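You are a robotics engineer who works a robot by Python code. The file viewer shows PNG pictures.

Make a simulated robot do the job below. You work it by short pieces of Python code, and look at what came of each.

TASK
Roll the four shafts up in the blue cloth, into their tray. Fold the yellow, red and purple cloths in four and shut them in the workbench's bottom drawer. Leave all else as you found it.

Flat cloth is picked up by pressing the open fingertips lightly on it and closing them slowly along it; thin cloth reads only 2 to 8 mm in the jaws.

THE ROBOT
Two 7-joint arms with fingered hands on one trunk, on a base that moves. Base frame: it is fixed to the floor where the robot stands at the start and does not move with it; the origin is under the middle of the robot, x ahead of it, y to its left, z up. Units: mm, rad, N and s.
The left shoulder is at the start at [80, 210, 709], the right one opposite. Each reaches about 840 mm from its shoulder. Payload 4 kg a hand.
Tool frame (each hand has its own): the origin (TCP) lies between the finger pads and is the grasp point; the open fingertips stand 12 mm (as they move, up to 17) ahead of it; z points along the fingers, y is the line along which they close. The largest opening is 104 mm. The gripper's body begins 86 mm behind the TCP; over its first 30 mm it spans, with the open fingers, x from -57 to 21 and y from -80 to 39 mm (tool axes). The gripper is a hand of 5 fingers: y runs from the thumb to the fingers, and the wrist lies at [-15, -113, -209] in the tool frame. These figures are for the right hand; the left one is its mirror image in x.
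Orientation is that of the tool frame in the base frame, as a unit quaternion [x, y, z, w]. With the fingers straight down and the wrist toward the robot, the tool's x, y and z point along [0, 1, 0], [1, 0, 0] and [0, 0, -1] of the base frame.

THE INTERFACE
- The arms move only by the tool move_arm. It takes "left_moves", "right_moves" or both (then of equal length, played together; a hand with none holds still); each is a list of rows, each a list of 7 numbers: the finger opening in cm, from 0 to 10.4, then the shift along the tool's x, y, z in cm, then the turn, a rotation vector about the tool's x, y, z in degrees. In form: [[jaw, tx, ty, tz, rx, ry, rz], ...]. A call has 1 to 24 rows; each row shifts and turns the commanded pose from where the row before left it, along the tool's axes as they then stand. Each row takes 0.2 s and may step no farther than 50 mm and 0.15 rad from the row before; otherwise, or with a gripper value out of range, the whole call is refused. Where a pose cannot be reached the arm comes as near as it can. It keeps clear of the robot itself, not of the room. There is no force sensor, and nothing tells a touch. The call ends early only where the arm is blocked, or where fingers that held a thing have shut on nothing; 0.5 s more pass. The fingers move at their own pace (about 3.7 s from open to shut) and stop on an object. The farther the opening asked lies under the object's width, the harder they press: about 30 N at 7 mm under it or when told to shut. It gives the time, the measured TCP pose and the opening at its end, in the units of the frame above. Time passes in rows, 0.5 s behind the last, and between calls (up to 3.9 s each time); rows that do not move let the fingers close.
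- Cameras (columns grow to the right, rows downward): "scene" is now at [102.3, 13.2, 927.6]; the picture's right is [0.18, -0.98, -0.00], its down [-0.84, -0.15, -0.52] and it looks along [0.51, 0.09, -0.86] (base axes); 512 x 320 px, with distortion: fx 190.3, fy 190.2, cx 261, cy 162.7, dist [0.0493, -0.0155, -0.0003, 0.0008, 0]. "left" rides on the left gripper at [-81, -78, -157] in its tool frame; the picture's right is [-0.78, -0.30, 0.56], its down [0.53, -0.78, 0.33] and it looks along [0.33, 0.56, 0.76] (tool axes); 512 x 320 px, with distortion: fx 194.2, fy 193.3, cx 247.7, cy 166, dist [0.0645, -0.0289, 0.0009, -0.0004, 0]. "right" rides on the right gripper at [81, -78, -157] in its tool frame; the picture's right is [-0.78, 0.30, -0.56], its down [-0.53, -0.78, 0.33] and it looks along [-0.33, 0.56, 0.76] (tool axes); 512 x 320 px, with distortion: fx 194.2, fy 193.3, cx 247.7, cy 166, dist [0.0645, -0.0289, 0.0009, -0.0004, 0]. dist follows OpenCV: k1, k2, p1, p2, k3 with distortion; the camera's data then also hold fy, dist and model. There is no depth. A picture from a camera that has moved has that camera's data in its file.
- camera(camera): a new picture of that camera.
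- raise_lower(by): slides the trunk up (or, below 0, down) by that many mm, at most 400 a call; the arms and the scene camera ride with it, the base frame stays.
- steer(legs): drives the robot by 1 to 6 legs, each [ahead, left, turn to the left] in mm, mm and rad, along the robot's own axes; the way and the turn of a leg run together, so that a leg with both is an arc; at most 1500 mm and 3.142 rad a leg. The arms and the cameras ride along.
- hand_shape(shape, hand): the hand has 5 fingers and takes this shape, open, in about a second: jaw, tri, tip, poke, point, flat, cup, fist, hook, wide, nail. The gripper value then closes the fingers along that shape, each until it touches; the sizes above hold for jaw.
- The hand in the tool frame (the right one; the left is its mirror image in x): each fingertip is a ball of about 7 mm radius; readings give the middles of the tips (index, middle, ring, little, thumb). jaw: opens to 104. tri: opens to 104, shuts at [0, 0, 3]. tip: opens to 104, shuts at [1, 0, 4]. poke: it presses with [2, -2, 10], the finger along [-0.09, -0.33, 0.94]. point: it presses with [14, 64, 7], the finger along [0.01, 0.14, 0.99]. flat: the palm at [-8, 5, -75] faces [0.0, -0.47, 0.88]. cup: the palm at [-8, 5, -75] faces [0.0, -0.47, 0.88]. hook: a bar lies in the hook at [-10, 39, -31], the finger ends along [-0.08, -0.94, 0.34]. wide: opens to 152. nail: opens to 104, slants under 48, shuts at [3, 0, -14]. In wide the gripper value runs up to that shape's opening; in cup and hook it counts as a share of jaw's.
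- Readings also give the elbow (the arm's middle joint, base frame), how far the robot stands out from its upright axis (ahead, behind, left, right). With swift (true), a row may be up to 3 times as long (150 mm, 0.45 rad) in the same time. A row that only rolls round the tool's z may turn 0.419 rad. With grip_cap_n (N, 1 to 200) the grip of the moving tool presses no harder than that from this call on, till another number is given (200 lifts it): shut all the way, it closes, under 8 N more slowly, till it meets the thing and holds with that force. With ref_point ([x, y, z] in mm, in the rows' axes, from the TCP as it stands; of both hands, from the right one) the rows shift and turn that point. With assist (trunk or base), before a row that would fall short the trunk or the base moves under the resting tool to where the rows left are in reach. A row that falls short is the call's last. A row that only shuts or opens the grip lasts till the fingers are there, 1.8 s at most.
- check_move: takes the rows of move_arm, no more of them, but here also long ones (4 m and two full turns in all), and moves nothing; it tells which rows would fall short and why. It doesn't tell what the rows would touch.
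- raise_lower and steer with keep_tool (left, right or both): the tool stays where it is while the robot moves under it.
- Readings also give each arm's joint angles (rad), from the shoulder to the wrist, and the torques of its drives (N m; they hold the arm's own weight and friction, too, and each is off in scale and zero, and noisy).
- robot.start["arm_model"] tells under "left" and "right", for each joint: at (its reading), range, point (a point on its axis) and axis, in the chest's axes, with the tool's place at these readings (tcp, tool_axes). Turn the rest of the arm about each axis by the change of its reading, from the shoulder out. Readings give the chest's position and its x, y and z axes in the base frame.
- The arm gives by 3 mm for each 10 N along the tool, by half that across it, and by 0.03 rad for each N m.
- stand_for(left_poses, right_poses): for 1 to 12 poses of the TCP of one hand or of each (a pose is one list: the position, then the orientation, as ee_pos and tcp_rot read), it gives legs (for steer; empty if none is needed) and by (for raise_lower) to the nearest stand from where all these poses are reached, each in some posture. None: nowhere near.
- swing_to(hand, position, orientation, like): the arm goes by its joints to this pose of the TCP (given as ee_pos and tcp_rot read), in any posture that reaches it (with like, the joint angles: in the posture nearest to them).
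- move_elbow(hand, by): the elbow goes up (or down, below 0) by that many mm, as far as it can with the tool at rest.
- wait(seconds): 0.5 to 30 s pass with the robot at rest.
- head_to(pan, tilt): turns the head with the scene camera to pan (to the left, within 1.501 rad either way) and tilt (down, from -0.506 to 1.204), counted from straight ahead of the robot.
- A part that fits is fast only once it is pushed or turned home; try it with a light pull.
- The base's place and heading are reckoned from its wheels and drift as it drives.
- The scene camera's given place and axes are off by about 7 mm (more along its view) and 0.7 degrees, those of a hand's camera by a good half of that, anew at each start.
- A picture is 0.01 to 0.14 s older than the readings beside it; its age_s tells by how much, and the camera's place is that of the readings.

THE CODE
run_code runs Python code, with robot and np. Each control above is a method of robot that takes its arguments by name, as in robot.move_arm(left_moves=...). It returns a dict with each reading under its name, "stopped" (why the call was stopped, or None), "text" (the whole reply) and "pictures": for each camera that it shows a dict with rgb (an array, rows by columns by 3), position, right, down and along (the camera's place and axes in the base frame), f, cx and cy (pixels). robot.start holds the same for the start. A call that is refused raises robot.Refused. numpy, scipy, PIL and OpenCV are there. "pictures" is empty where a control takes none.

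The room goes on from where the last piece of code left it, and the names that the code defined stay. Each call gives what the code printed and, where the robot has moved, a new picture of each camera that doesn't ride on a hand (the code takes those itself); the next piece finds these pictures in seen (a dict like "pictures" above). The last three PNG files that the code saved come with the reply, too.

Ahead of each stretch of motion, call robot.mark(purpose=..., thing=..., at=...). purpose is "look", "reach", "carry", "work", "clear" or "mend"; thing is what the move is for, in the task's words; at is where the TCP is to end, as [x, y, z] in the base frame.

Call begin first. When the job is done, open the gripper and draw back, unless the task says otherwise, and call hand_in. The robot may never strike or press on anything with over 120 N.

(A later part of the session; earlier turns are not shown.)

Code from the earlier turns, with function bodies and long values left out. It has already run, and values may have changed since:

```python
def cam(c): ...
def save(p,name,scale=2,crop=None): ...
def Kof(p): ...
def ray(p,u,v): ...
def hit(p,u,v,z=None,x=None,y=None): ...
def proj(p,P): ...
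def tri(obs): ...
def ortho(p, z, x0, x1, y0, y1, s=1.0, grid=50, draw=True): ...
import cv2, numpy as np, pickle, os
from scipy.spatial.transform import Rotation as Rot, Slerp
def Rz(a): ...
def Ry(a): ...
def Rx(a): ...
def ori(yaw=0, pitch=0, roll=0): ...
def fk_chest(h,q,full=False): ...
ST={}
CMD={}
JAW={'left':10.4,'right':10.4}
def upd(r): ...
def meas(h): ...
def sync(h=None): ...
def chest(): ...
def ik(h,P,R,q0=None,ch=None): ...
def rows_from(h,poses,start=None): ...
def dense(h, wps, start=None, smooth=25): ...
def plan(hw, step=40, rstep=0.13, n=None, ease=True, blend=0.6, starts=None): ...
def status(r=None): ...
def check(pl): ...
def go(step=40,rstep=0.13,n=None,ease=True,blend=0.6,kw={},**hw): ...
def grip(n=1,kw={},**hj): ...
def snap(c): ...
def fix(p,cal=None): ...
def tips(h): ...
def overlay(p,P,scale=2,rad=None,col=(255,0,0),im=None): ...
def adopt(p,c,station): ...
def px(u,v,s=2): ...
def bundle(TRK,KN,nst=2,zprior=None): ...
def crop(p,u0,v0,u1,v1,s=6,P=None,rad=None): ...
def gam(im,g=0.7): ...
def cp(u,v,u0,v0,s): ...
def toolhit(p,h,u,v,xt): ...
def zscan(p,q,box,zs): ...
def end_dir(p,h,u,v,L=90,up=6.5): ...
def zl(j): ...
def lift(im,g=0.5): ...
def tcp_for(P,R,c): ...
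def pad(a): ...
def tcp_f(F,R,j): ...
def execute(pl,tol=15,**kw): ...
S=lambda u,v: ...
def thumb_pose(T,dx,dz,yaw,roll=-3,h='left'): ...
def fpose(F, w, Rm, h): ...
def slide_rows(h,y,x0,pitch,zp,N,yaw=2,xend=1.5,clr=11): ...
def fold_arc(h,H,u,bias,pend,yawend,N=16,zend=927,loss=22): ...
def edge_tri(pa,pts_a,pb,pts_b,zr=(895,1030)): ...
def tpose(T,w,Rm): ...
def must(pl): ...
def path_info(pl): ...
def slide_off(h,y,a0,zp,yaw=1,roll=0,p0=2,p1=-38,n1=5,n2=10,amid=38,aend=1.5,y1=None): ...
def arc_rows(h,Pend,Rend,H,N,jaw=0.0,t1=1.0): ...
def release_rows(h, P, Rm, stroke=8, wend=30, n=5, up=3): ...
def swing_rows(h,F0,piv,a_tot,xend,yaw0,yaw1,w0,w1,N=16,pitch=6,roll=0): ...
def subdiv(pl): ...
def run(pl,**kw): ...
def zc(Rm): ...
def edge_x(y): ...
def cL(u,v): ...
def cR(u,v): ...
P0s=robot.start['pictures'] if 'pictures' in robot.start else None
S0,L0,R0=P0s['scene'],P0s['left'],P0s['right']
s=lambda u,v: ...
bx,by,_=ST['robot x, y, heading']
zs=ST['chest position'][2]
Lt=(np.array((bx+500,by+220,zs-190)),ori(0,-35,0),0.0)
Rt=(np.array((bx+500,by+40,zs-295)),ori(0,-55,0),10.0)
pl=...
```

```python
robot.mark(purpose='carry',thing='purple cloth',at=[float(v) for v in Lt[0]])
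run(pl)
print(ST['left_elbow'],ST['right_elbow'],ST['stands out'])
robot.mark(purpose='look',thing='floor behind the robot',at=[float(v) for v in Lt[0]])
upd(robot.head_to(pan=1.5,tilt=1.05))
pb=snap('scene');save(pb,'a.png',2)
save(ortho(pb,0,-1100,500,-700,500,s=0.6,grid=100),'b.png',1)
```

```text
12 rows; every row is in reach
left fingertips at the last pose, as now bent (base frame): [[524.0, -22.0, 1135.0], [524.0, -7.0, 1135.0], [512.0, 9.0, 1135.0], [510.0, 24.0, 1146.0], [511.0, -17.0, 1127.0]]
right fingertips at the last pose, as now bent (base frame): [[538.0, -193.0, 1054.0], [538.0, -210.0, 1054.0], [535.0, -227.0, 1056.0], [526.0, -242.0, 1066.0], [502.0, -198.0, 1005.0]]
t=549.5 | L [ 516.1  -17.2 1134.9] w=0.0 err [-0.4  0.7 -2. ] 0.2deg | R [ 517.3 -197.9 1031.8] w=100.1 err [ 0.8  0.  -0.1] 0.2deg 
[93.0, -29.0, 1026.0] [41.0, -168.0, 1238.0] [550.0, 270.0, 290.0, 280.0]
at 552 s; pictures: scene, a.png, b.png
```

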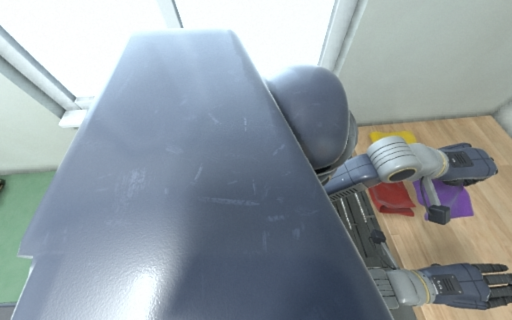

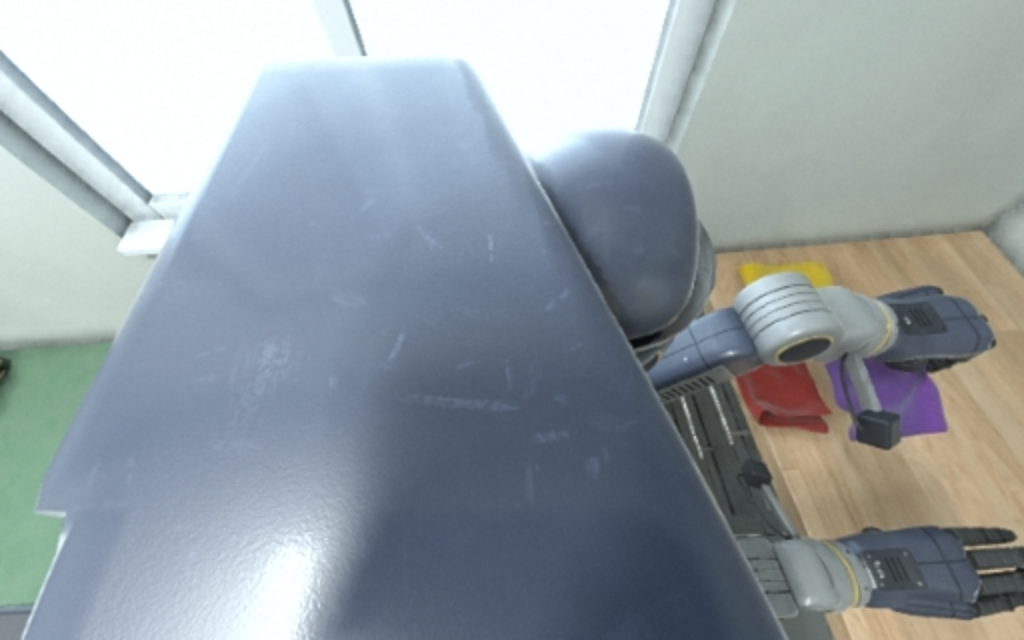

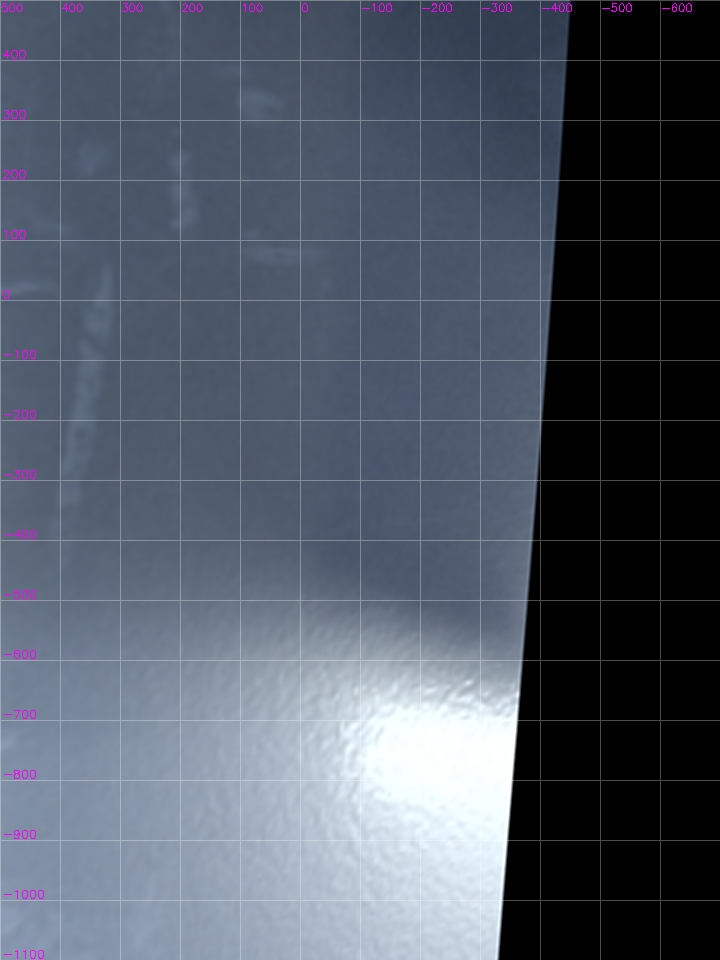

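```python
print(pb['position'])
for uv in [(5,350),(108,340),(5,607),(30,605),(4,370),(120,250),(150,222)]:
    print(uv,'y=350:',np.round(hit(pb,*px(*uv),y=350)),'z=0:',np.round(hit(pb,*px(*uv),z=0)),'z=750',np.round(hit(pb,*px(*uv),z=750)))
# any stored picture that sees the floor behind?
best=[]
tg=np.array([[-450,0,100.],[-550,150,100],[-550,-150,100]])
for k,v in list(globals().items()):
    if isinstance(v,dict) and 'rgb' in v and 'position' in v:
        Pc=(tg-np.array(v['position']))@np.array([v['right'],v['down'],v['along']]).T
        if (Pc[:,2]>0).all():
            uv=proj(v,tg);ok=((uv[:,0]>0)&(uv[:,0]<512)&(uv[:,1]>0)&(uv[:,1]<320)&((Pc[:,0]**2+Pc[:,1]**2)/Pc[:,2]**2<3)).sum()
            if ok: best.append((k,int(ok),np.round(v['position'])))
print(best)
save(crop(pb,0,90,100,320,4),'a.png',1)
```

```text
[  50.119 -172.196 1550.605]
(5, 350) y=350: [-1198.   350.   688.] z=0: [-2193.   766.     0.] z=750 [-1108.   312.   750.]
(108, 340) y=350: [-940.  350.  703.] z=0: [-1761.   783.     0.] z=750 [-885.  321.  750.]
(5, 607) y=350: [22869.   350. 22244.] z=0: [-1660.  -211.     0.] z=750 [-833. -192.  750.]
(30, 605) y=350: [22877.   350. 23311.] z=0: [-1576.  -209.     0.] z=750 [-790. -191.  750.]
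(4, 370) y=350: [-1315.   350.   584.] z=0: [-2141.   666.     0.] z=750 [-1081.   261.   750.]
(120, 250) y=350: [-644.  350. 1009.] z=0: [-1936.  1322.     0.] z=750 [-975.  599.  750.]
(150, 222) y=350: [-542.  350. 1070.] z=0: [-1863.  1514.     0.] z=750 [-938.  698.  750.]
[('pb', 3, array([  50., -172., 1551.]))]
at 552 s; pictures: a.png
```

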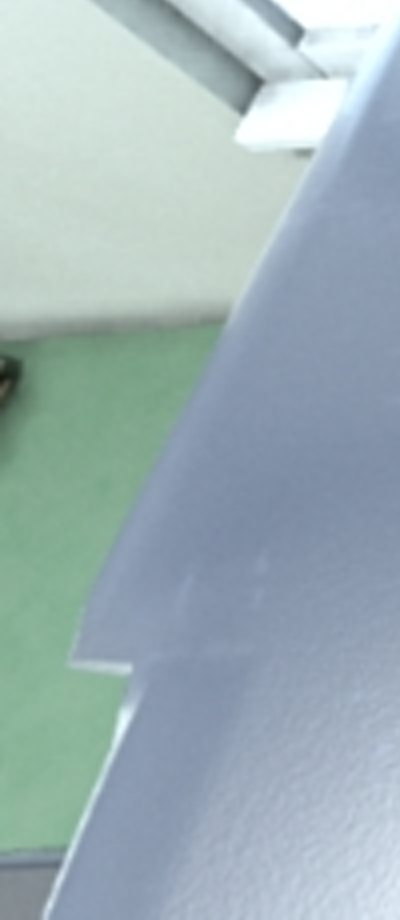

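```python
print(ST['right_joint angles'],ST['left_joint angles'])
robot.mark(purpose='reach',thing='bottom drawer',at=[365,35,1030])
upd(robot.head_to(pan=0.12,tilt=0.95))
t0=ST['t']
upd(robot.steer(legs=[[-152,226,0.006]]));sync()
print(ST['t']-t0,ST['robot x, y, heading'],ST['stopped'],ST['stands out']);status()
ps=snap('scene');pL=snap('left');pR=snap('right')
save(ps,'a.png',2)
save(np.vstack([pL['rgb'],pR['rgb']]),'c.png',2)
```

```text
[-1.71, 1.227, 2.271, 1.548, 1.813, -0.7, -3.0] [0.264, 0.052, -0.133, 2.25, 0.136, -1.047, -0.103]
2.5 [-136.8, -20.5, 0.002] None [550.0, 270.0, 290.0, 280.0]
t=556.3 | L [ 359.9  208.5 1134.9] w=0.0 err [0. 0. 0.] 0.0deg | R [ 362.4   27.6 1031.7] w=100.1 err [0. 0. 0.] 0.0deg
at 558 s; pictures: scene, a.png, c.png
```

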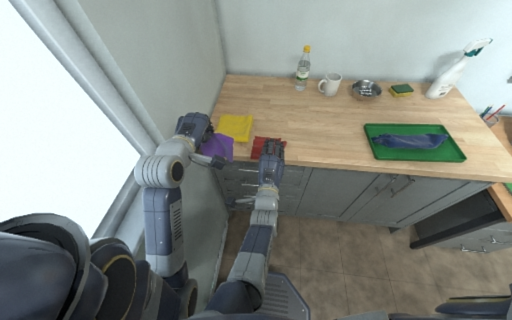

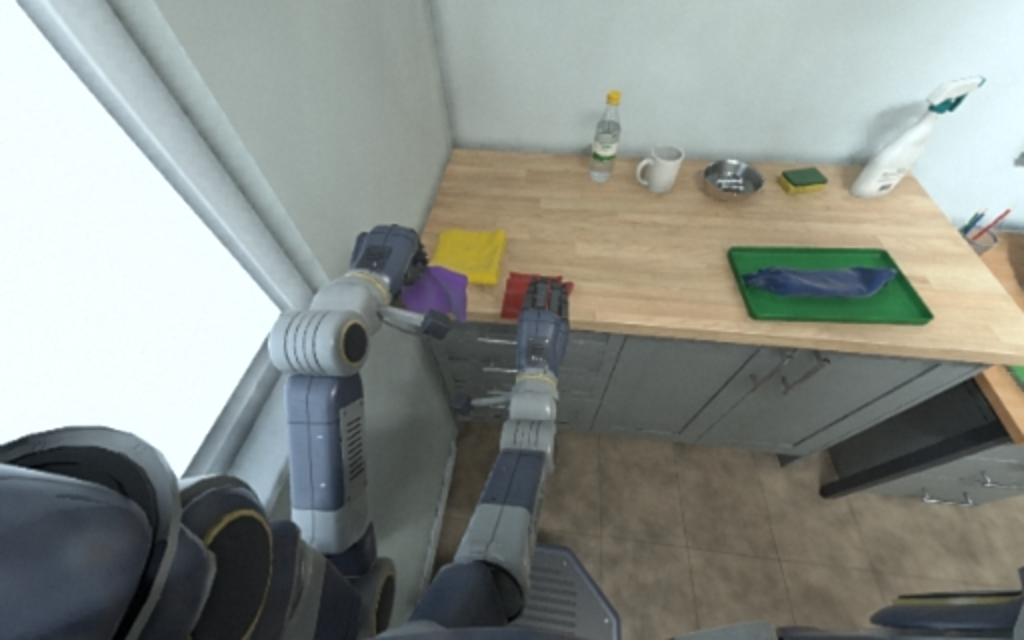

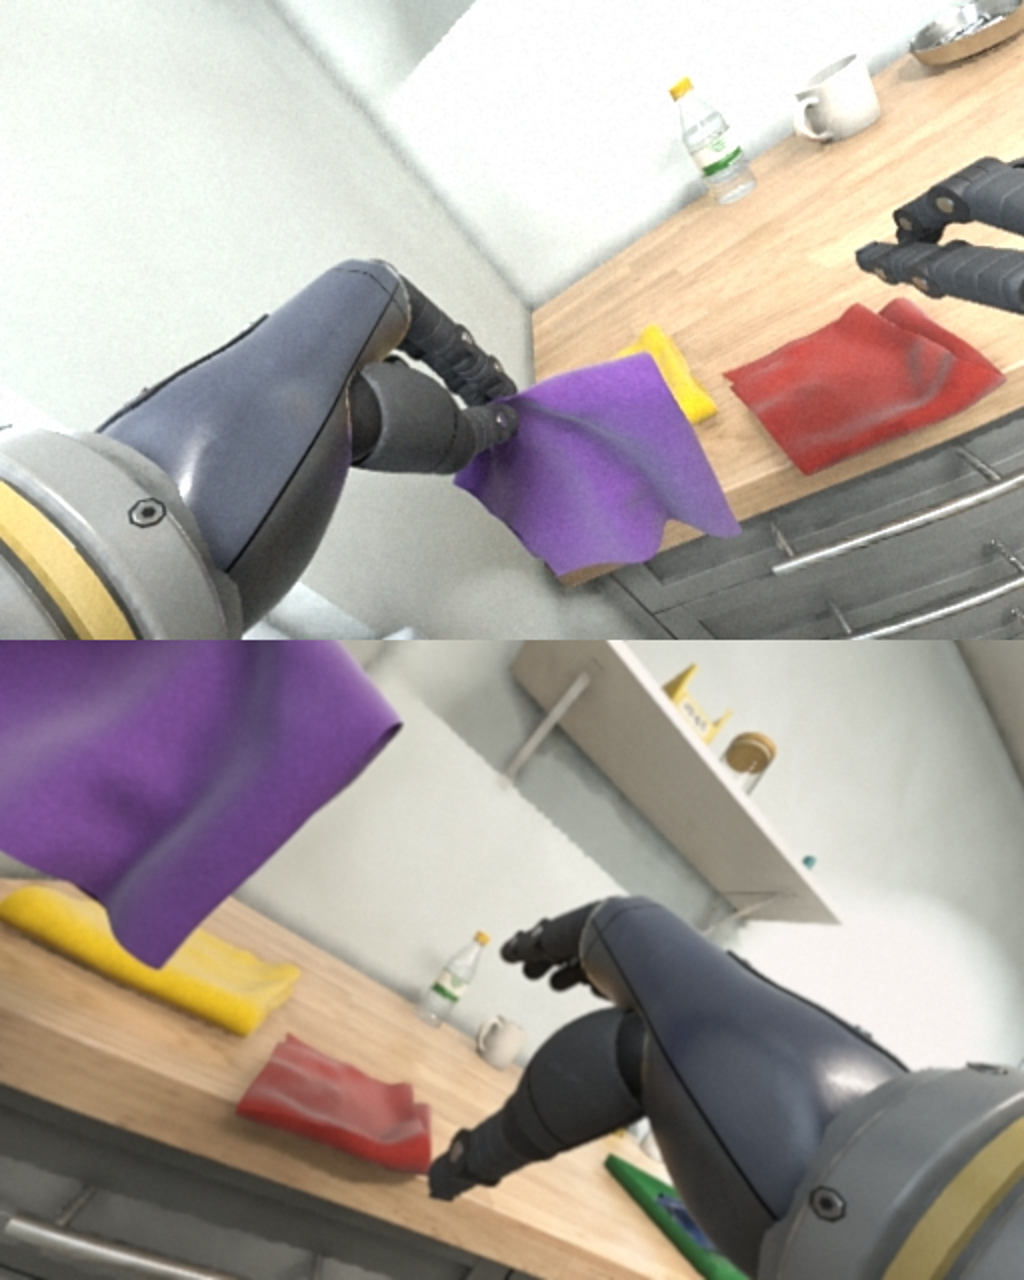

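```python
robot.mark(purpose='reach',thing='bottom drawer',at=[362,28,520])
upd(robot.move_elbow(hand='right',by=-210));sync()
print(ST['right_joint angles'],ST['right_elbow'],ST['left_elbow'],ST['stands out'],ST['stopped']);status()
```

```text
[-1.71, 1.223, 2.271, 1.545, 1.817, -0.709, -3.002] [-113.0, 55.0, 1237.0] [-63.0, 194.0, 1026.0] [550.0, 270.0, 290.0, 280.0] None
t=558.8 | L [ 360.3  207.8 1134.9] w=0.0 err [0. 0. 0.] 0.0deg | R [ 362.7   27.  1031.7] w=100.1 err [0. 0. 0.] 0.0deg
at 559 s; pictures: scene
```

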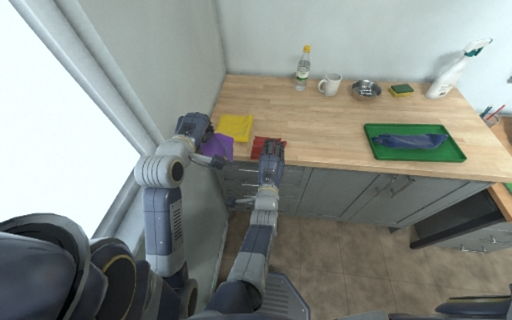

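```python
from scipy.optimize import least_squares
AM=robot.start['arm_model']
def fk(h,q,chest=None):
    m=AM[h];Rr=np.eye(3);t=np.zeros(3);pts=[]
    for i in range(7):
        p=Rr@np.array(m['point'][i])+t;a=Rr@np.array(m['axis'][i]);pts.append(p)
        Ri=Rot.from_rotvec(a/np.linalg.norm(a)*(q[i]-m['at'][i])).as_matrix()
        Rr=Ri@Rr;t=Ri@(t-p)+p
    P=Rr@np.array(m['tcp'])+t;Rm=Rr@np.array(m['tool_axes']).T
    c=np.array(ST['chest position']) if chest is None else np.array(chest,float);A=np.array(ST['chest axes']).T if chest is None else np.eye(3)
    return A@P+c,A@Rm,[A@p+c for p in pts]
for h in ('left','right'):
    P,Rm,pts=fk(h,ST[h+'_joint angles']);print(h,np.round(P),np.round(pts[3]),np.round(pts[5]),np.round(np.degrees(Rot.from_matrix(Rm.T@CMD[h][1]).magnitude()),1))
def ik(h,P,Rm,q0,chest=None,wq=0.5):
    lo,hi=np.array(AM[h]['range']).T
    def f(q):
        p,r,_=fk(h,q,chest);return np.r_[p-P,200*Rot.from_matrix(r@Rm.T).as_rotvec(),wq*(q-q0)]
    s=least_squares(f,np.clip(q0,lo+.01,hi-.01),bounds=(lo,hi));return s.x,np.linalg.norm(s.fun[:6])
qn=np.array([0.5,0,0,2.0,0,-0.5,0.3])
for name,P,Rm in [('here',*CMD['right'])]:
    for q0 in (qn,np.array([0,0.2,0.6,2.0,-0.5,0.5,0.0]),np.array([0.3,0.2,0.5,2.0,1.2,-0.7,-1.5]),np.array([0.8,0.2,-0.2,2.0,1.2,-0.7,-1.0])):
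        q,e=ik('right',P,Rm,q0);print(np.round(q,2),round(e,1),np.round(fk('right',q)[2][3]))
        qa=np.array(ST['right_joint angles']);print('   path',[np.round(fk('right',qa+(q-qa)*t)[0]).tolist() for t in (0.25,0.5,0.75)])
```

```text
left [ 360.  208. 1135.] [ -62.  195. 1026.] [ 146.  221. 1241.] 0.2
right [ 362.   27. 1033.] [-113.   56. 1237.] [ 126.   11. 1059.] 0.2
[-0.22  0.09 -0.75  1.54 -1.53 -0.96  1.55] 0.0 [ -42. -236. 1027.]
   path [[463.0, 82.0, 1195.0], [471.0, 66.0, 1125.0], [453.0, -13.0, 1042.0]]
[-0.79  0.07 -0.12  1.54 -1.58 -0.91  1.55] 0.0 [ -55. -227. 1026.]
   path [[429.0, 108.0, 1134.0], [424.0, 97.0, 1062.0], [422.0, 13.0, 1009.0]]
[ 1.04 -0.52 -1.44  1.54  0.78  0.44 -1.28] 0.0 [-151. -105. 1068.]
   path [[536.0, -163.0, 1229.0], [537.0, -226.0, 1174.0], [430.0, -176.0, 975.0]]
[-0.17  0.1  -0.81  1.54  1.62  0.97 -1.59] 0.0 [ -40. -238. 1027.]
   path [[509.0, -55.0, 1210.0], [528.0, -51.0, 1279.0], [486.0, -7.0, 1186.0]]
at 559 s; pictures: none, as the robot has not moved
```

```python
def hookpose(bar,pitch=-55,yaw=0):
    Rm=ori(yaw,pitch,0);return np.array(bar,float)-Rm@np.array([-10,39,-31.]),Rm
qa=np.array(ST['right_joint angles'])
for zs in (700,760,820):
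    for nm,q0 in (('now',qa),('nat',np.array([-0.22,0.09,-0.75,1.54,-1.53,-0.96,1.55]))):
        q=q0.copy();out=[]
        for dx in (0,-100,-160,-220,-300):
            P,Rm=hookpose((447+dx,50,412));q,e=ik('right',P,Rm,q,chest=(-137,-20,zs),wq=3)
            out.append((dx,round(e,1),np.round(fk('right',q,(-137,-20,zs))[2][3]).tolist()))
            if dx in (0,-160): print('   q',np.round(q,2))
        print(zs,nm,out)
```

```text
q [-1.32  1.19  2.26  1.16  1.57 -0.79 -3.  ]
   q [-1.73  1.3   2.57  1.48  1.75 -1.01 -3.  ]
700 now [(0, np.float64(17.4), [-4.0, 48.0, 600.0]), (-100, np.float64(13.8), [-53.0, 64.0, 639.0]), (-160, np.float64(15.9), [-115.0, 58.0, 637.0]), (-220, np.float64(35.1), [-154.0, 49.0, 642.0]), (-300, np.float64(104.9), [-156.0, 54.0, 695.0])]
   q [-0.35  0.42 -0.71  1.07 -1.45 -0.99  1.79]
   q [-0.44  0.08 -0.8   1.42 -1.59 -1.24  1.69]
700 nat [(0, np.float64(0.1), [49.0, -205.0, 420.0]), (-100, np.float64(0.0), [-14.0, -227.0, 403.0]), (-160, np.float64(0.0), [-43.0, -239.0, 400.0]), (-220, np.float64(0.0), [-62.0, -250.0, 400.0]), (-300, np.float64(0.0), [-62.0, -254.0, 401.0])]
   q [-1.24  1.06  2.3   0.98  1.57 -0.86 -3.  ]
   q [-1.71  1.12  2.57  1.29  1.82 -1.02 -3.  ]
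760 now [(0, np.float64(26.6), [15.0, 28.0, 625.0]), (-100, np.float64(20.3), [-38.0, 50.0, 653.0]), (-160, np.float64(22.0), [-108.0, 44.0, 646.0]), (-220, np.float64(38.5), [-149.0, 32.0, 644.0]), (-300, np.float64(107.5), [-151.0, 39.0, 664.0])]
   q [-0.41  0.46 -0.74  0.81 -1.53 -1.04  2.05]
   q [-0.48  0.11 -0.82  1.19 -1.61 -1.29  1.9 ]
760 nat [(0, np.float64(0.1), [58.0, -194.0, 485.0]), (-100, np.float64(0.0), [-4.0, -221.0, 464.0]), (-160, np.float64(0.0), [-33.0, -234.0, 461.0]), (-220, np.float64(0.0), [-51.0, -244.0, 460.0]), (-300, np.float64(0.1), [-49.0, -245.0, 460.0])]
   q [-1.15  0.93  2.29  0.78  1.57 -0.89 -3.  ]
   q [-1.66  0.96  2.57  1.08  1.85 -1.06 -3.  ]
820 now [(0, np.float64(39.8), [31.0, 2.0, 650.0]), (-100, np.float64(30.7), [-25.0, 28.0, 669.0]), (-160, np.float64(31.2), [-92.0, 23.0, 662.0]), (-220, np.float64(41.7), [-141.0, 7.0, 655.0]), (-300, np.float64(95.8), [-130.0, -29.0, 609.0])]
   q [-0.58  0.56 -0.75  0.42 -1.54 -1.11  2.35]
   q [-0.61  0.2  -0.79  0.9  -1.57 -1.37  2.12]
820 nat [(0, np.float64(0.3), [74.0, -161.0, 559.0]), (-100, np.float64(0.1), [14.0, -202.0, 530.0]), (-160, np.float64(0.0), [-12.0, -216.0, 523.0]), (-220, np.float64(0.0), [-28.0, -224.0, 521.0]), (-300, np.float64(0.1), [-29.0, -219.0, 521.0])]
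at 559 s; pictures: none, as the robot has not moved
```

```python
HP=np.array([[6,66,8],[-43,62,-15],[0,-67,8],[0,0,0],[24,40,-60],[-58,40,-60],[24,-68,-60],[81,-78,-157],[100,-95,-160],[-15,-113,-209]],float)
def boxd(p,lo,hi): return np.linalg.norm(np.maximum(np.maximum(np.array(lo)-p,p-np.array(hi)),0))
def sweep(qa,qb):
    dp=db=1e9;dev=0;P0=fk('right',qa)[0];P1=fk('right',qb)[0];zmin=1e9
    for t in np.linspace(0,1,31):
        P,Rm,pts=fk('right',qa+(qb-qa)*t)
        for p in P+HP@Rm.T:
            dp=min(dp,boxd(p,(325,120,1005),(410,280,1140)));db=min(db,boxd(p,(432,-900,0),(1100,340,950)))
        u=np.clip((P-P0)@(P1-P0)/max((P1-P0)@(P1-P0),1e-6),0,1);dev=max(dev,np.linalg.norm(P-P0-u*(P1-P0)));zmin=min(zmin,P[2])
    return round(dp),round(db),round(dev),round(min(P0[2],P1[2])-zmin)
print('now',sweep(qa,qa+1e-4))
for tgt,yaw,pit in [((362,27,1032),0,-55),((362,-100,1032),0,-55),((362,-200,1032),0,-55),((360,-200,1032),0,-35),((340,-250,1032),-15,-45),((360,-120,1000),0,-40),((360,-300,1050),0,-40)]:
    for q0 in ([-0.22,0.09,-0.75,1.6,-1.0,-0.7,1.0],[-0.8,0.1,0.2,1.8,-1.0,-0.7,1.0],[-0.8,0.2,0.6,1.9,0.0,-0.6,0.0]):
        q,e=ik('right',np.array(tgt,float),ori(yaw,pit),np.array(q0))
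        print(tgt,yaw,pit,np.round(q,2),round(e,1),np.round(fk('right',q)[2][3]),sweep(qa,q))
```

```text
now (69, 104, 0, 0)
(362, 27, 1032) 0 -55 [-0.21  0.1  -0.77  1.54 -1.52 -0.98  1.55] 0.0 [ -41. -237. 1027.] (59, 56, 205, 5)
(362, 27, 1032) 0 -55 [-0.95  0.07  0.04  1.54 -1.58 -0.91  1.54] 0.0 [ -57. -224. 1026.] (0, 52, 137, 35)
(362, 27, 1032) 0 -55 [-1.11  0.07  0.21  1.54 -1.6  -0.9   1.54] 0.0 [ -61. -222. 1026.] (0, 49, 128, 48)
(362, -100, 1032) 0 -55 [-0.18 -0.23 -0.29  1.79 -1.72 -0.46  1.64] 0.0 [-144. -247. 1040.] (69, 61, 162, 0)
(362, -100, 1032) 0 -55 [-0.87 -0.23  0.26  1.79 -1.57 -0.62  1.62] 0.0 [-119. -290. 1039.] (69, 51, 93, 9)
(362, -100, 1032) 0 -55 [-1.12 -0.25  0.45  1.79 -1.52 -0.68  1.62] 0.0 [-106. -306. 1041.] (59, 49, 73, 35)
(362, -200, 1032) 0 -55 [ 0.36 -0.35 -0.29  1.87 -0.91  0.11  0.81] 0.0 [-174. -188. 1052.] (69, 70, 224, 0)
(362, -200, 1032) 0 -55 [-0.92 -0.43  0.56  1.87 -1.61 -0.4   1.85] 0.0 [-152. -331. 1061.] (69, 38, 89, 14)
(362, -200, 1032) 0 -55 [-1.11 -0.49  0.66  1.87 -1.53 -0.5   1.85] 0.0 [-138. -360. 1070.] (69, 44, 78, 38)
(360, -200, 1032) 0 -35 [-0.05 -0.19 -0.01  2.04 -0.09 -0.6   0.09] 0.0 [-136. -230. 1036.] (69, 80, 225, 0)
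(360, -200, 1032) 0 -35 [-0.87 -0.26  0.68  2.04 -0.24 -0.63  0.42] 0.0 [-128. -289. 1041.] (69, 77, 129, 0)
(360, -200, 1032) 0 -35 [-0.65 -0.23  0.5   2.04 -0.19 -0.61  0.31] 0.0 [-131. -269. 1039.] (69, 79, 157, 0)
(340, -250, 1032) -15 -45 [ 0.07 -0.36 -0.14  2.01 -0.98 -0.39  0.95] 0.0 [-181. -220. 1053.] (69, 75, 199, 0)
(340, -250, 1032) -15 -45 [-0.6  -0.38  0.34  2.01 -1.07 -0.6   1.21] 0.0 [-168. -294. 1056.] (69, 74, 129, 0)
(340, -250, 1032) -15 -45 [-0.51 -0.37  0.28  2.01 -1.06 -0.57  1.18] 0.0 [-171. -283. 1054.] (69, 76, 139, 0)
(360, -120, 1000) 0 -40 [-0.02 -0.22 -0.34  1.88 -0.88 -0.47  0.83] 0.0 [-141. -234. 1038.] (69, 64, 222, 0)
(360, -120, 1000) 0 -40 [-0.75 -0.21  0.26  1.88 -0.93 -0.59  1.02] 0.0 [-121. -278. 1038.] (69, 65, 130, 0)
(360, -120, 1000) 0 -40 [-0.77 -0.21  0.28  1.88 -0.93 -0.6   1.02] 0.0 [-121. -279. 1038.] (69, 65, 128, 0)
(360, -300, 1050) 0 -40 [-1.27 -0.78  1.08  2.01 -0.29 -0.41  1.  ] 0.0 [-140. -428. 1120.] (69, 51, 69, 0)
(360, -300, 1050) 0 -40 [-1.28 -0.8   1.08  2.01 -0.33 -0.42  1.05] 0.0 [-138. -433. 1125.] (69, 51, 68, 0)
(360, -300, 1050) 0 -40 [-0.82 -0.36  1.    2.01  0.48 -0.47 -0.17] 0.0 [-149. -298. 1049.] (69, 67, 121, 0)
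at 559 s; pictures: none, as the robot has not moved
```

```python
tg=np.array((355,-120,1015.));Rm=ori(0,-42)
q,e=ik('right',tg,Rm,np.array([-0.75,-0.21,0.26,1.88,-0.93,-0.59,1.02]));print(np.round(q,2),sweep(qa,q))
robot.mark(purpose='reach',thing='bottom drawer',at=[355,-120,460])
upd(robot.swing_to(hand='right',position=tg.tolist(),orientation=Rot.from_matrix(Rm).as_quat().tolist(),like=q.tolist()));sync()
print(ST['right_joint angles'],ST['right_elbow'],ST['stands out'],ST['stopped']);status()
ps=snap('scene');pL=snap('left')
save(pL,'a.png',1.5)
```

```text
[-0.75 -0.23  0.24  1.91 -0.98 -0.6   1.05] (69, 72, 131, 0)
[-0.798, -0.236, 0.283, 1.918, -0.974, -0.614, 1.058] [-125.0, -287.0, 1039.0] [550.0, 270.0, 290.0, 340.0] None
t=564.1 | L [ 360.4  206.8 1135. ] w=0.0 err [0. 0. 0.] 0.0deg | R [ 355.3 -120.8 1014.9] w=100.1 err [0. 0. 0.] 0.0deg
at 564 s; pictures: scene, a.png
```

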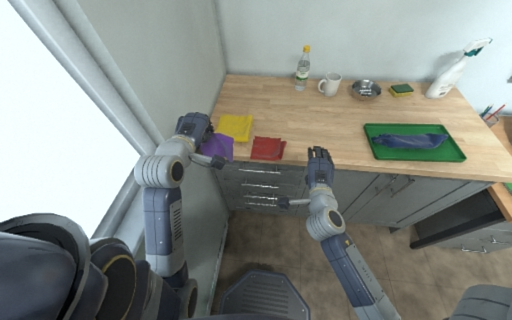

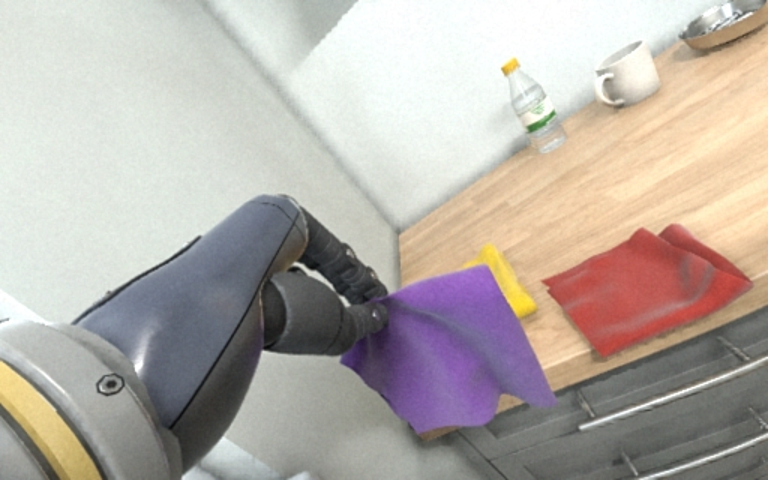

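```python
robot.mark(purpose='reach',thing='bottom drawer',at=[355,-120,478])
upd(robot.hand_shape(shape='hook',hand='right'));sync()
print(ST['right_fingertips'],ST['right_gripper_width'],ST['stands out'])
upd(robot.raise_lower(by=-400));print(ST['stopped'])
upd(robot.raise_lower(by=-137));sync();print(ST['stopped'],ST['chest position'],ST['trunk travel left (down, up)']);status()
ps=snap('scene');pL=snap('left');pR=snap('right')
save(ps,'a.png',2)
save(np.vstack([pL['rgb'],pR['rgb']]),'c.png',2)
```

```text
[[8.3, 33.9, -15.1], [-10.1, 39.6, -9.8], [-28.3, 34.9, -14.3], [-46.8, 24.4, -27.6], [48.9, 49.0, -42.2]] 40.0 [530.0, 270.0, 290.0, 340.0]
None
None [-137.6, -17.0, 789.8] [-165.0, 675.0]
t=573.9 | L [359.7 207.3 599.1] w=0.0 err [0. 0. 0.] 0.0deg | R [ 354.4 -120.8  478.3] w=40.0 err [0. 0. 0.] 0.0deg
at 575 s; pictures: scene, a.png, c.png
```

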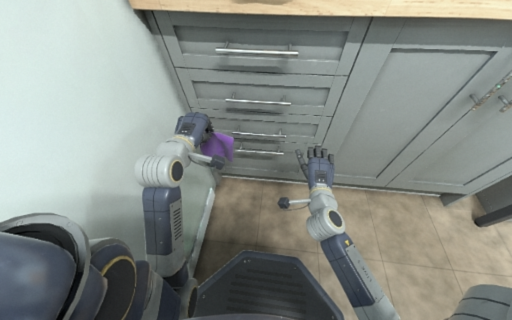

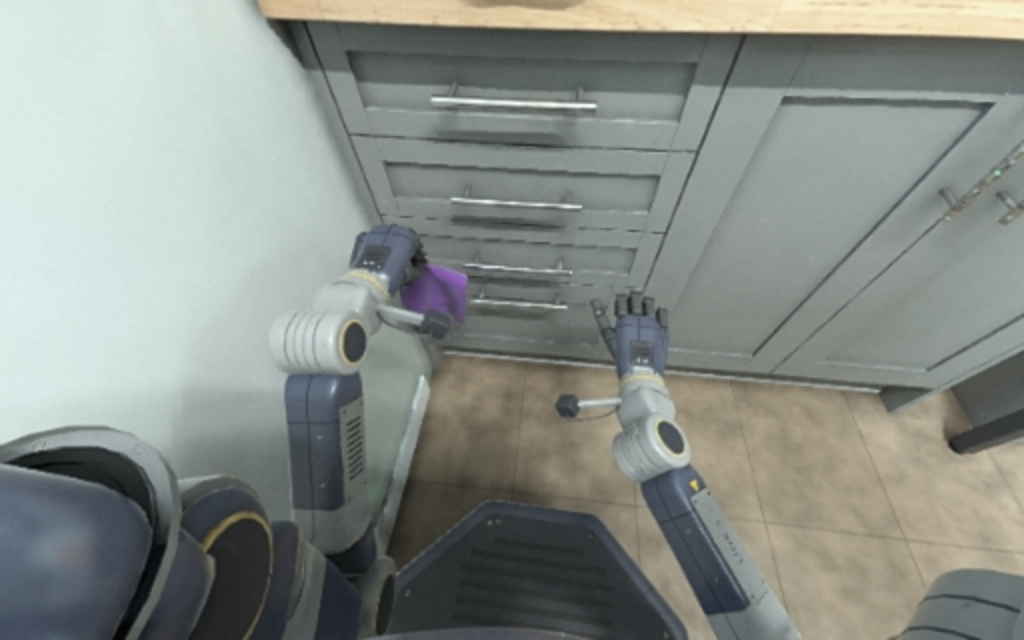

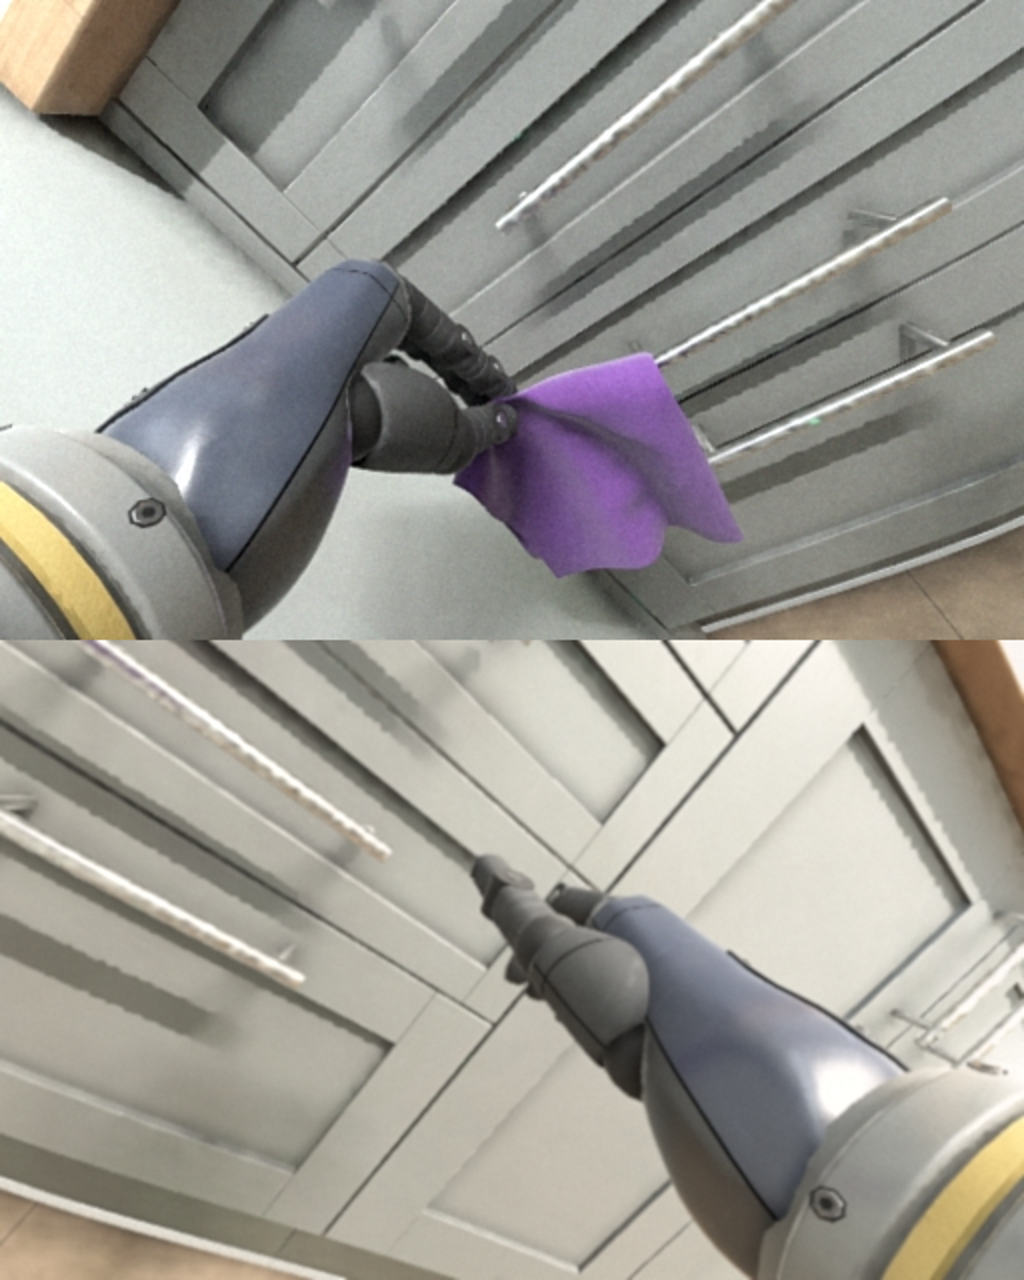

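```python
save(np.hstack([crop(pL,430,140,510,200,8),crop(pR,110,130,190,190,8)]),'a.png',1)
print('bar end',tri([(pL,*px(991,335)),(pR,*px(303,981-640))]),tri([(pL,*px(991,335)),(pR,*px(303,981-640)),(ps,*px(567,306))]))
print('bar3 end',tri([(pL,*px(949,204)),(pR,*px(389,855-640))]))
print('post base',tri([(pL,*px(905,328)),(pR,*px(292,948-640))]))
print('bar pts',edge_tri(pL,[px(718,459),px(800,421),px(900,376)],pR,[px(0,815-640),px(100,868-640),px(200,923-640),px(303,981-640)],zr=(380,450)))
print('panel corner TR (R+S)',tri([(pR,*px(391,1042-640)),(ps,*px(605,302))]))
tp=np.array(ST['right_fingertips'])
for pit in (-55,-62,-70):
    for th in (0,15,20):
        Rm=ori(0,pit)@Rot.from_euler('y',th,degrees=True).as_matrix()
        d=(Rm@(tp-np.array([-10,39,-31.])).T).T
        print(pit,th,np.round(d[:,[0,2]]).tolist())
```

```text
bar end (array([454.679, -30.445, 406.53 ]), array([0.7, 0.7])) (array([457.873, -31.005, 405.378]), array([1.5, 1.5, 2. ]))
bar3 end (array([451.675, -30.078, 510.318]), array([0., 0.]))
post base (array([493.949,  -9.407, 405.071]), array([0.2, 0.2]))
bar pts [(array([464. , 150.1, 392.5]), 8.0), (array([452. ,  86.9, 409. ]), 0.2), (array([456.7,  21. , 405.5]), 0.3)]
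panel corner TR (R+S) (array([ 514.595, -116.883,  363.842]), array([1.6, 1.6]))
-55 0 [[10.0, -13.0], [16.0, -13.0], [8.0, -16.0], [-10.0, -15.0], [-2.0, 13.0]]
-55 15 [[6.0, -10.0], [15.0, -13.0], [11.0, -19.0], [-2.0, -21.0], [-14.0, 22.0]]
-55 20 [[4.0, -9.0], [14.0, -12.0], [12.0, -19.0], [0.0, -22.0], [-18.0, 24.0]]
-62 0 [[12.0, -12.0], [17.0, -11.0], [10.0, -15.0], [-8.0, -16.0], [-4.0, 13.0]]
-62 15 [[7.0, -9.0], [16.0, -11.0], [13.0, -17.0], [0.0, -21.0], [-17.0, 20.0]]
-62 20 [[5.0, -9.0], [16.0, -11.0], [14.0, -18.0], [3.0, -22.0], [-21.0, 22.0]]
-70 0 [[13.0, -10.0], [18.0, -9.0], [12.0, -14.0], [-6.0, -17.0], [-5.0, 12.0]]
-70 15 [[8.0, -8.0], [18.0, -8.0], [16.0, -15.0], [3.0, -21.0], [-19.0, 17.0]]
-70 20 [[6.0, -8.0], [17.0, -8.0], [17.0, -16.0], [6.0, -22.0], [-24.0, 19.0]]
at 575 s; pictures: a.png
```

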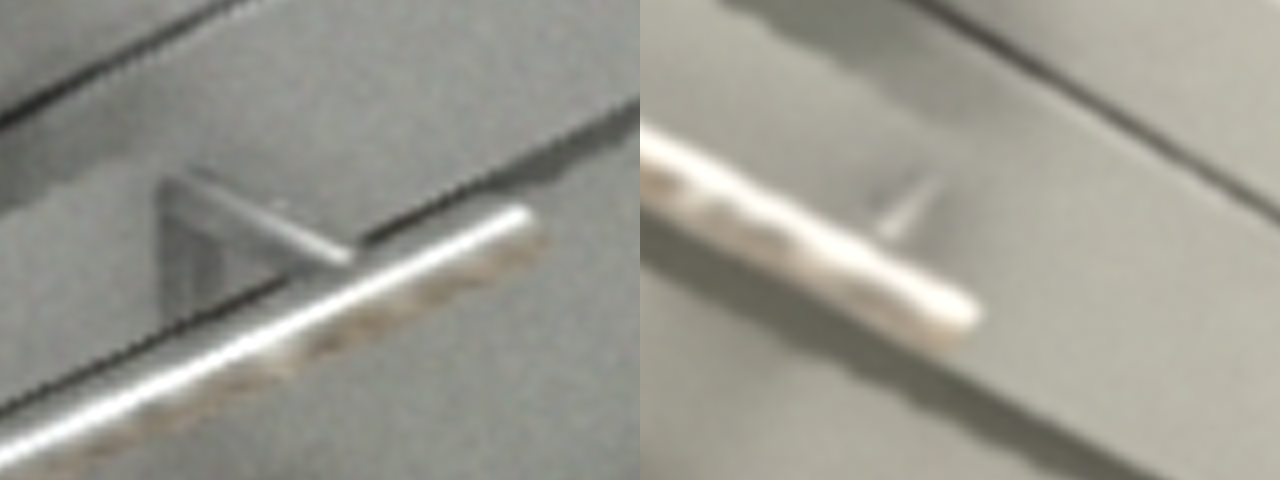

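```python
Rh=ori(0,-64)@Rot.from_euler('y',17,degrees=True).as_matrix()
bar=np.array((454.5,62,406.))
def hk(d,j=10.4): return (bar+np.array(d,float)-Rh@np.array([-10,39,-31.]),Rh,j)
app=plan({'right':[hk((-45,-25,52)),hk((0,0,43))]},n=9)['right']
ins=[hk((7,0,36)),hk((7,0,24)),hk((7,0,12)),hk((7,0,2))]
PLh=CMD['left']
lf=plan({'left':[(PLh[0]+[0,5,35],PLh[1],0.0)]},n=5)['left']
R_=app+ins
pl={'right':R_,'left':lf+[lf[-1]]*(len(R_)-len(lf))}
print(np.round([r[0] for r in R_]).tolist(),[round(r[2],1) for r in R_], JAW)
check(subdiv(pl));
```

```text
[[359.0, -107.0, 473.0], [369.0, -79.0, 462.0], [379.0, -51.0, 452.0], [389.0, -23.0, 441.0], [398.0, 5.0, 431.0], [408.0, 32.0, 420.0], [423.0, 56.0, 411.0], [448.0, 73.0, 405.0], [461.0, 81.0, 402.0], [468.0, 81.0, 395.0], [468.0, 81.0, 383.0], [468.0, 81.0, 371.0], [468.0, 81.0, 361.0]] [10.0, 10.1, 10.2, 10.2, 10.3, 10.3, 10.4, 10.4, 10.4, 10.4, 10.4, 10.4, 10.4] {'left': 0.0, 'right': 10.0}
13 rows; every row is in reach
left fingertips at the last pose, as now bent (base frame): [[369.0, 209.0, 633.0], [368.0, 224.0, 633.0], [356.0, 240.0, 633.0], [354.0, 255.0, 644.0], [356.0, 214.0, 625.0]]
right fingertips at the last pose, as now bent (base frame): [[468.0, 84.0, 399.0], [479.0, 69.0, 397.0], [477.0, 50.0, 392.0], [464.0, 29.0, 387.0], [442.0, 116.0, 429.0]]
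at 575 s; pictures: scene
```

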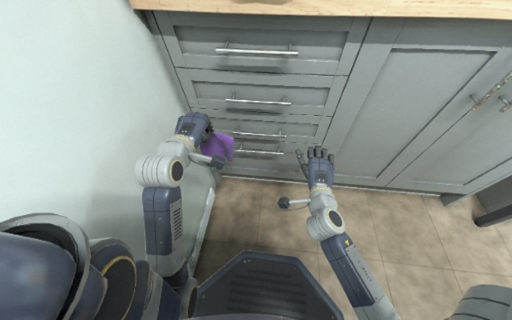

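```python
robot.mark(purpose='reach',thing='bottom drawer',at=[float(v) for v in ins[-1][0]])
run({h:pl[h][:10] for h in pl})
ps=snap('scene');pL=snap('left');pR=snap('right')
save(np.vstack([pL['rgb'],pR['rgb']]),'c.png',2)
print(np.round(tips('right')),ST['right_joint angles'],ST['right_elbow'])
```

```text
10 rows; every row is in reach
left fingertips at the last pose, as now bent (base frame): [[369.0, 209.0, 633.0], [368.0, 224.0, 633.0], [356.0, 240.0, 633.0], [354.0, 255.0, 644.0], [356.0, 214.0, 625.0]]
right fingertips at the last pose, as now bent (base frame): [[468.0, 84.0, 433.0], [479.0, 69.0, 431.0], [477.0, 50.0, 426.0], [465.0, 29.0, 421.0], [442.0, 116.0, 463.0]]
t=577.2 | L [359.7 212.5 633. ] w=0.0 err [ 0.   0.2 -1.1] 0.1deg | R [468.8  81.6 395. ] w=39.6 err [ 0.4  1.  -0.2] 0.1deg 
[[466.  84. 431.]
 [478.  70. 432.]
 [476.  51. 425.]
 [464.  28. 421.]
 [443. 116. 462.]] [-0.611, 0.442, -0.11, 0.614, -2.489, -0.841, 2.751] [33.0, -166.0, 511.0]
at 577 s; pictures: scene, c.png
```

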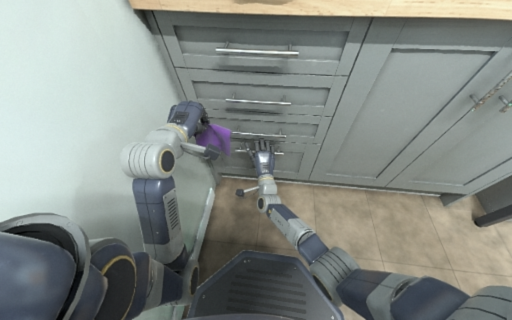

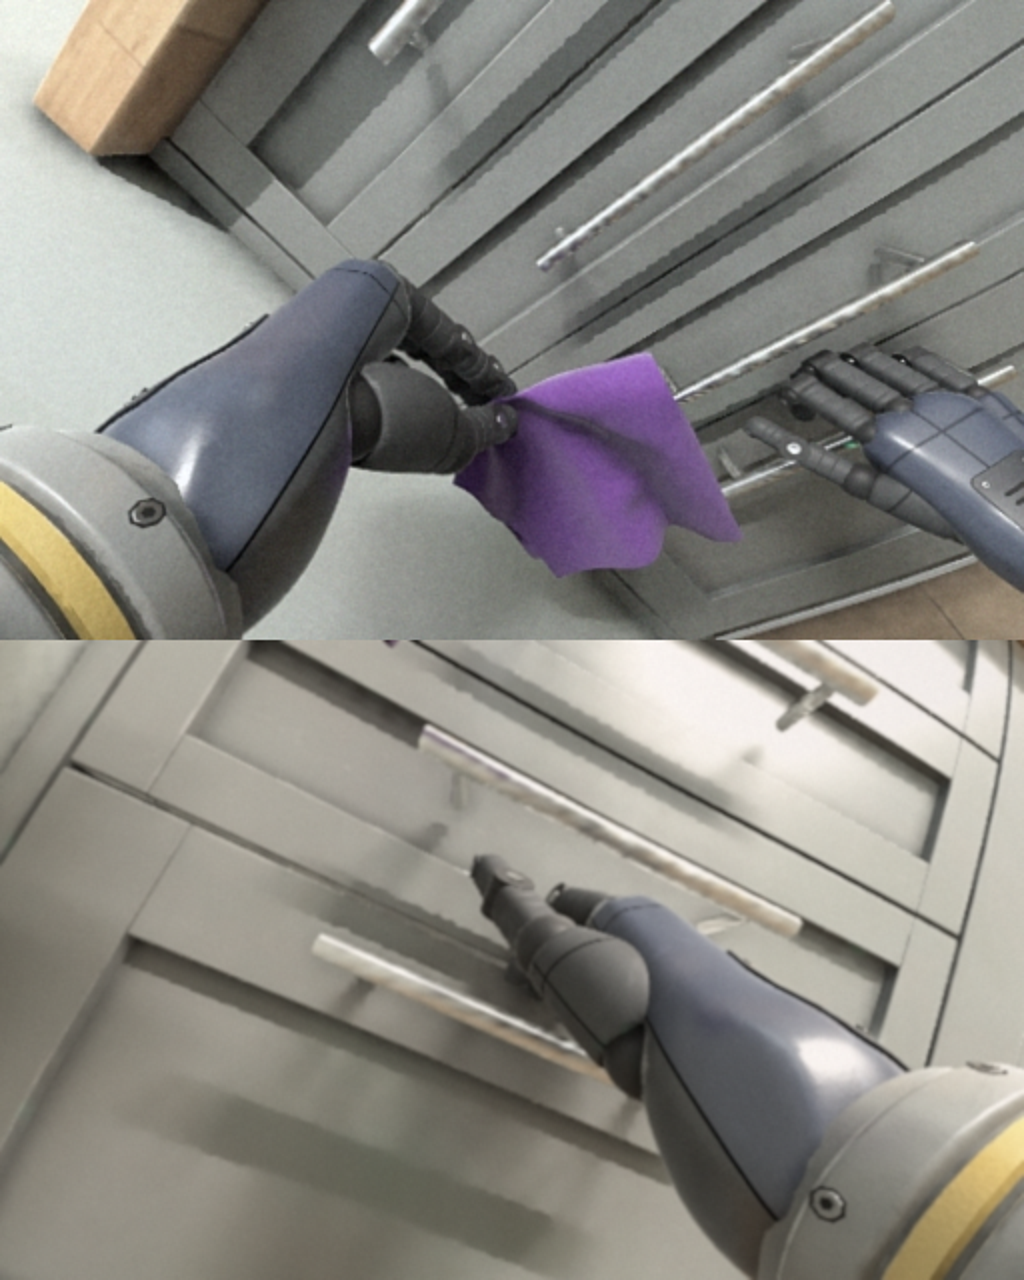

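```python
print([np.round(hit(pR,*px(u,v-640),z=406.3),1) for u,v in [(318,945),(450,1003),(580,1062)]],[np.round(hit(pR,*px(u,v-640),x=454.5),1) for u,v in [(318,945),(450,1003),(580,1062)]])
print(edge_tri(pL,[px(727,490),px(780,465),px(1000,380)],pR,[px(318,945-640),px(450,1003-640),px(580,1062-640),px(800,1160-640)],zr=(380,450)))
ins=[hk((7,0,24)),hk((7,0,12)),hk((7,0,2))]
for D in (160,220,300):
    pull=[hk((7-d,0,2)) for d in np.arange(20,D+1,20)]
    check(subdiv({'right':ins+pull}))
```

```text
[array([522.6, 193.5, 406.3]), array([550. , 107.4, 406.3]), array([645.9, -32.4, 406.3])] [array([454.5, 171.1, 405. ]), array([454.5, 109.4, 404.7]), array([454.5,  43.3, 404. ])]
[(array([453.4, 163.5, 405. ]), 0.4), (array([456.8, 119.6, 405. ]), 0.5), (array([453.5, -21.8, 404. ]), 0.9)]
11 rows; every row is in reach
right fingertips at the last pose, as now bent (base frame): [[306.0, 84.0, 398.0], [319.0, 69.0, 397.0], [317.0, 51.0, 391.0], [303.0, 29.0, 387.0], [282.0, 117.0, 428.0]]
14 rows; every row is in reach
right fingertips at the last pose, as now bent (base frame): [[246.0, 85.0, 397.0], [259.0, 69.0, 397.0], [257.0, 51.0, 391.0], [243.0, 29.0, 387.0], [222.0, 117.0, 428.0]]
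18 rows; every row is in reach
right fingertips at the last pose, as now bent (base frame): [[166.0, 85.0, 397.0], [179.0, 70.0, 397.0], [177.0, 51.0, 391.0], [163.0, 29.0, 386.0], [142.0, 117.0, 428.0]]
at 577 s; pictures: scene
```

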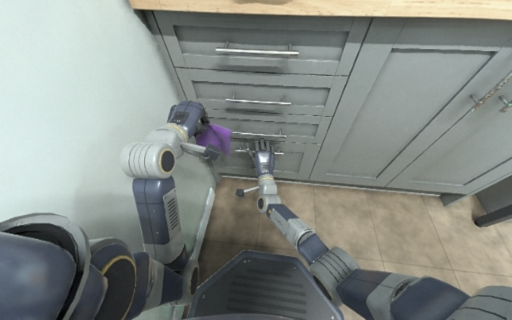

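```python
ins=[hk((7,0,25)),hk((7,0,13)),hk((7,0,3)),hk((5,0,0))]
ds=[0,-6,-14,-26,-42,-62,-84,-106,-128,-146,-156]
pull=[hk((d,0,0),10.4 if k<1 else 8.5) for k,d in enumerate(ds)]
robot.mark(purpose='work',thing='bottom drawer',at=[float(v) for v in pull[-1][0]])
run({'right':ins+pull})
ps=snap('scene');pL=snap('left');pR=snap('right')
save(ps,'a.png',2)
save(np.vstack([pL['rgb'],pR['rgb']]),'c.png',2)
print(np.round(tips('right')),ST['right_joint angles'],ST['right_joint torques'],ST['right_elbow'])
```

```text
15 rows; every row is in reach
right fingertips at the last pose, as now bent (base frame): [[303.0, 84.0, 396.0], [316.0, 69.0, 395.0], [314.0, 50.0, 390.0], [301.0, 28.0, 385.0], [279.0, 116.0, 426.0]]
t=580.7 | L [359.7 212.2 633. ] w=0.0 err [ 0.  -0.1 -1.1] 0.2deg | R [307.6  80.5 362. ] w=31.3 err [ 2.2 -0.1  2.8] 0.5deg 
[[297.  82. 394.]
 [301.  65. 388.]
 [300.  47. 385.]
 [300.  25. 388.]
 [281. 114. 430.]] [-0.794, 0.087, -0.271, 0.929, -2.189, -1.082, 2.501] [-2.3, 2.77, -1.96, 2.75, -0.26, 0.31, 0.26] [-50.0, -226.0, 489.0]
at 581 s; pictures: scene, a.png, c.png
```

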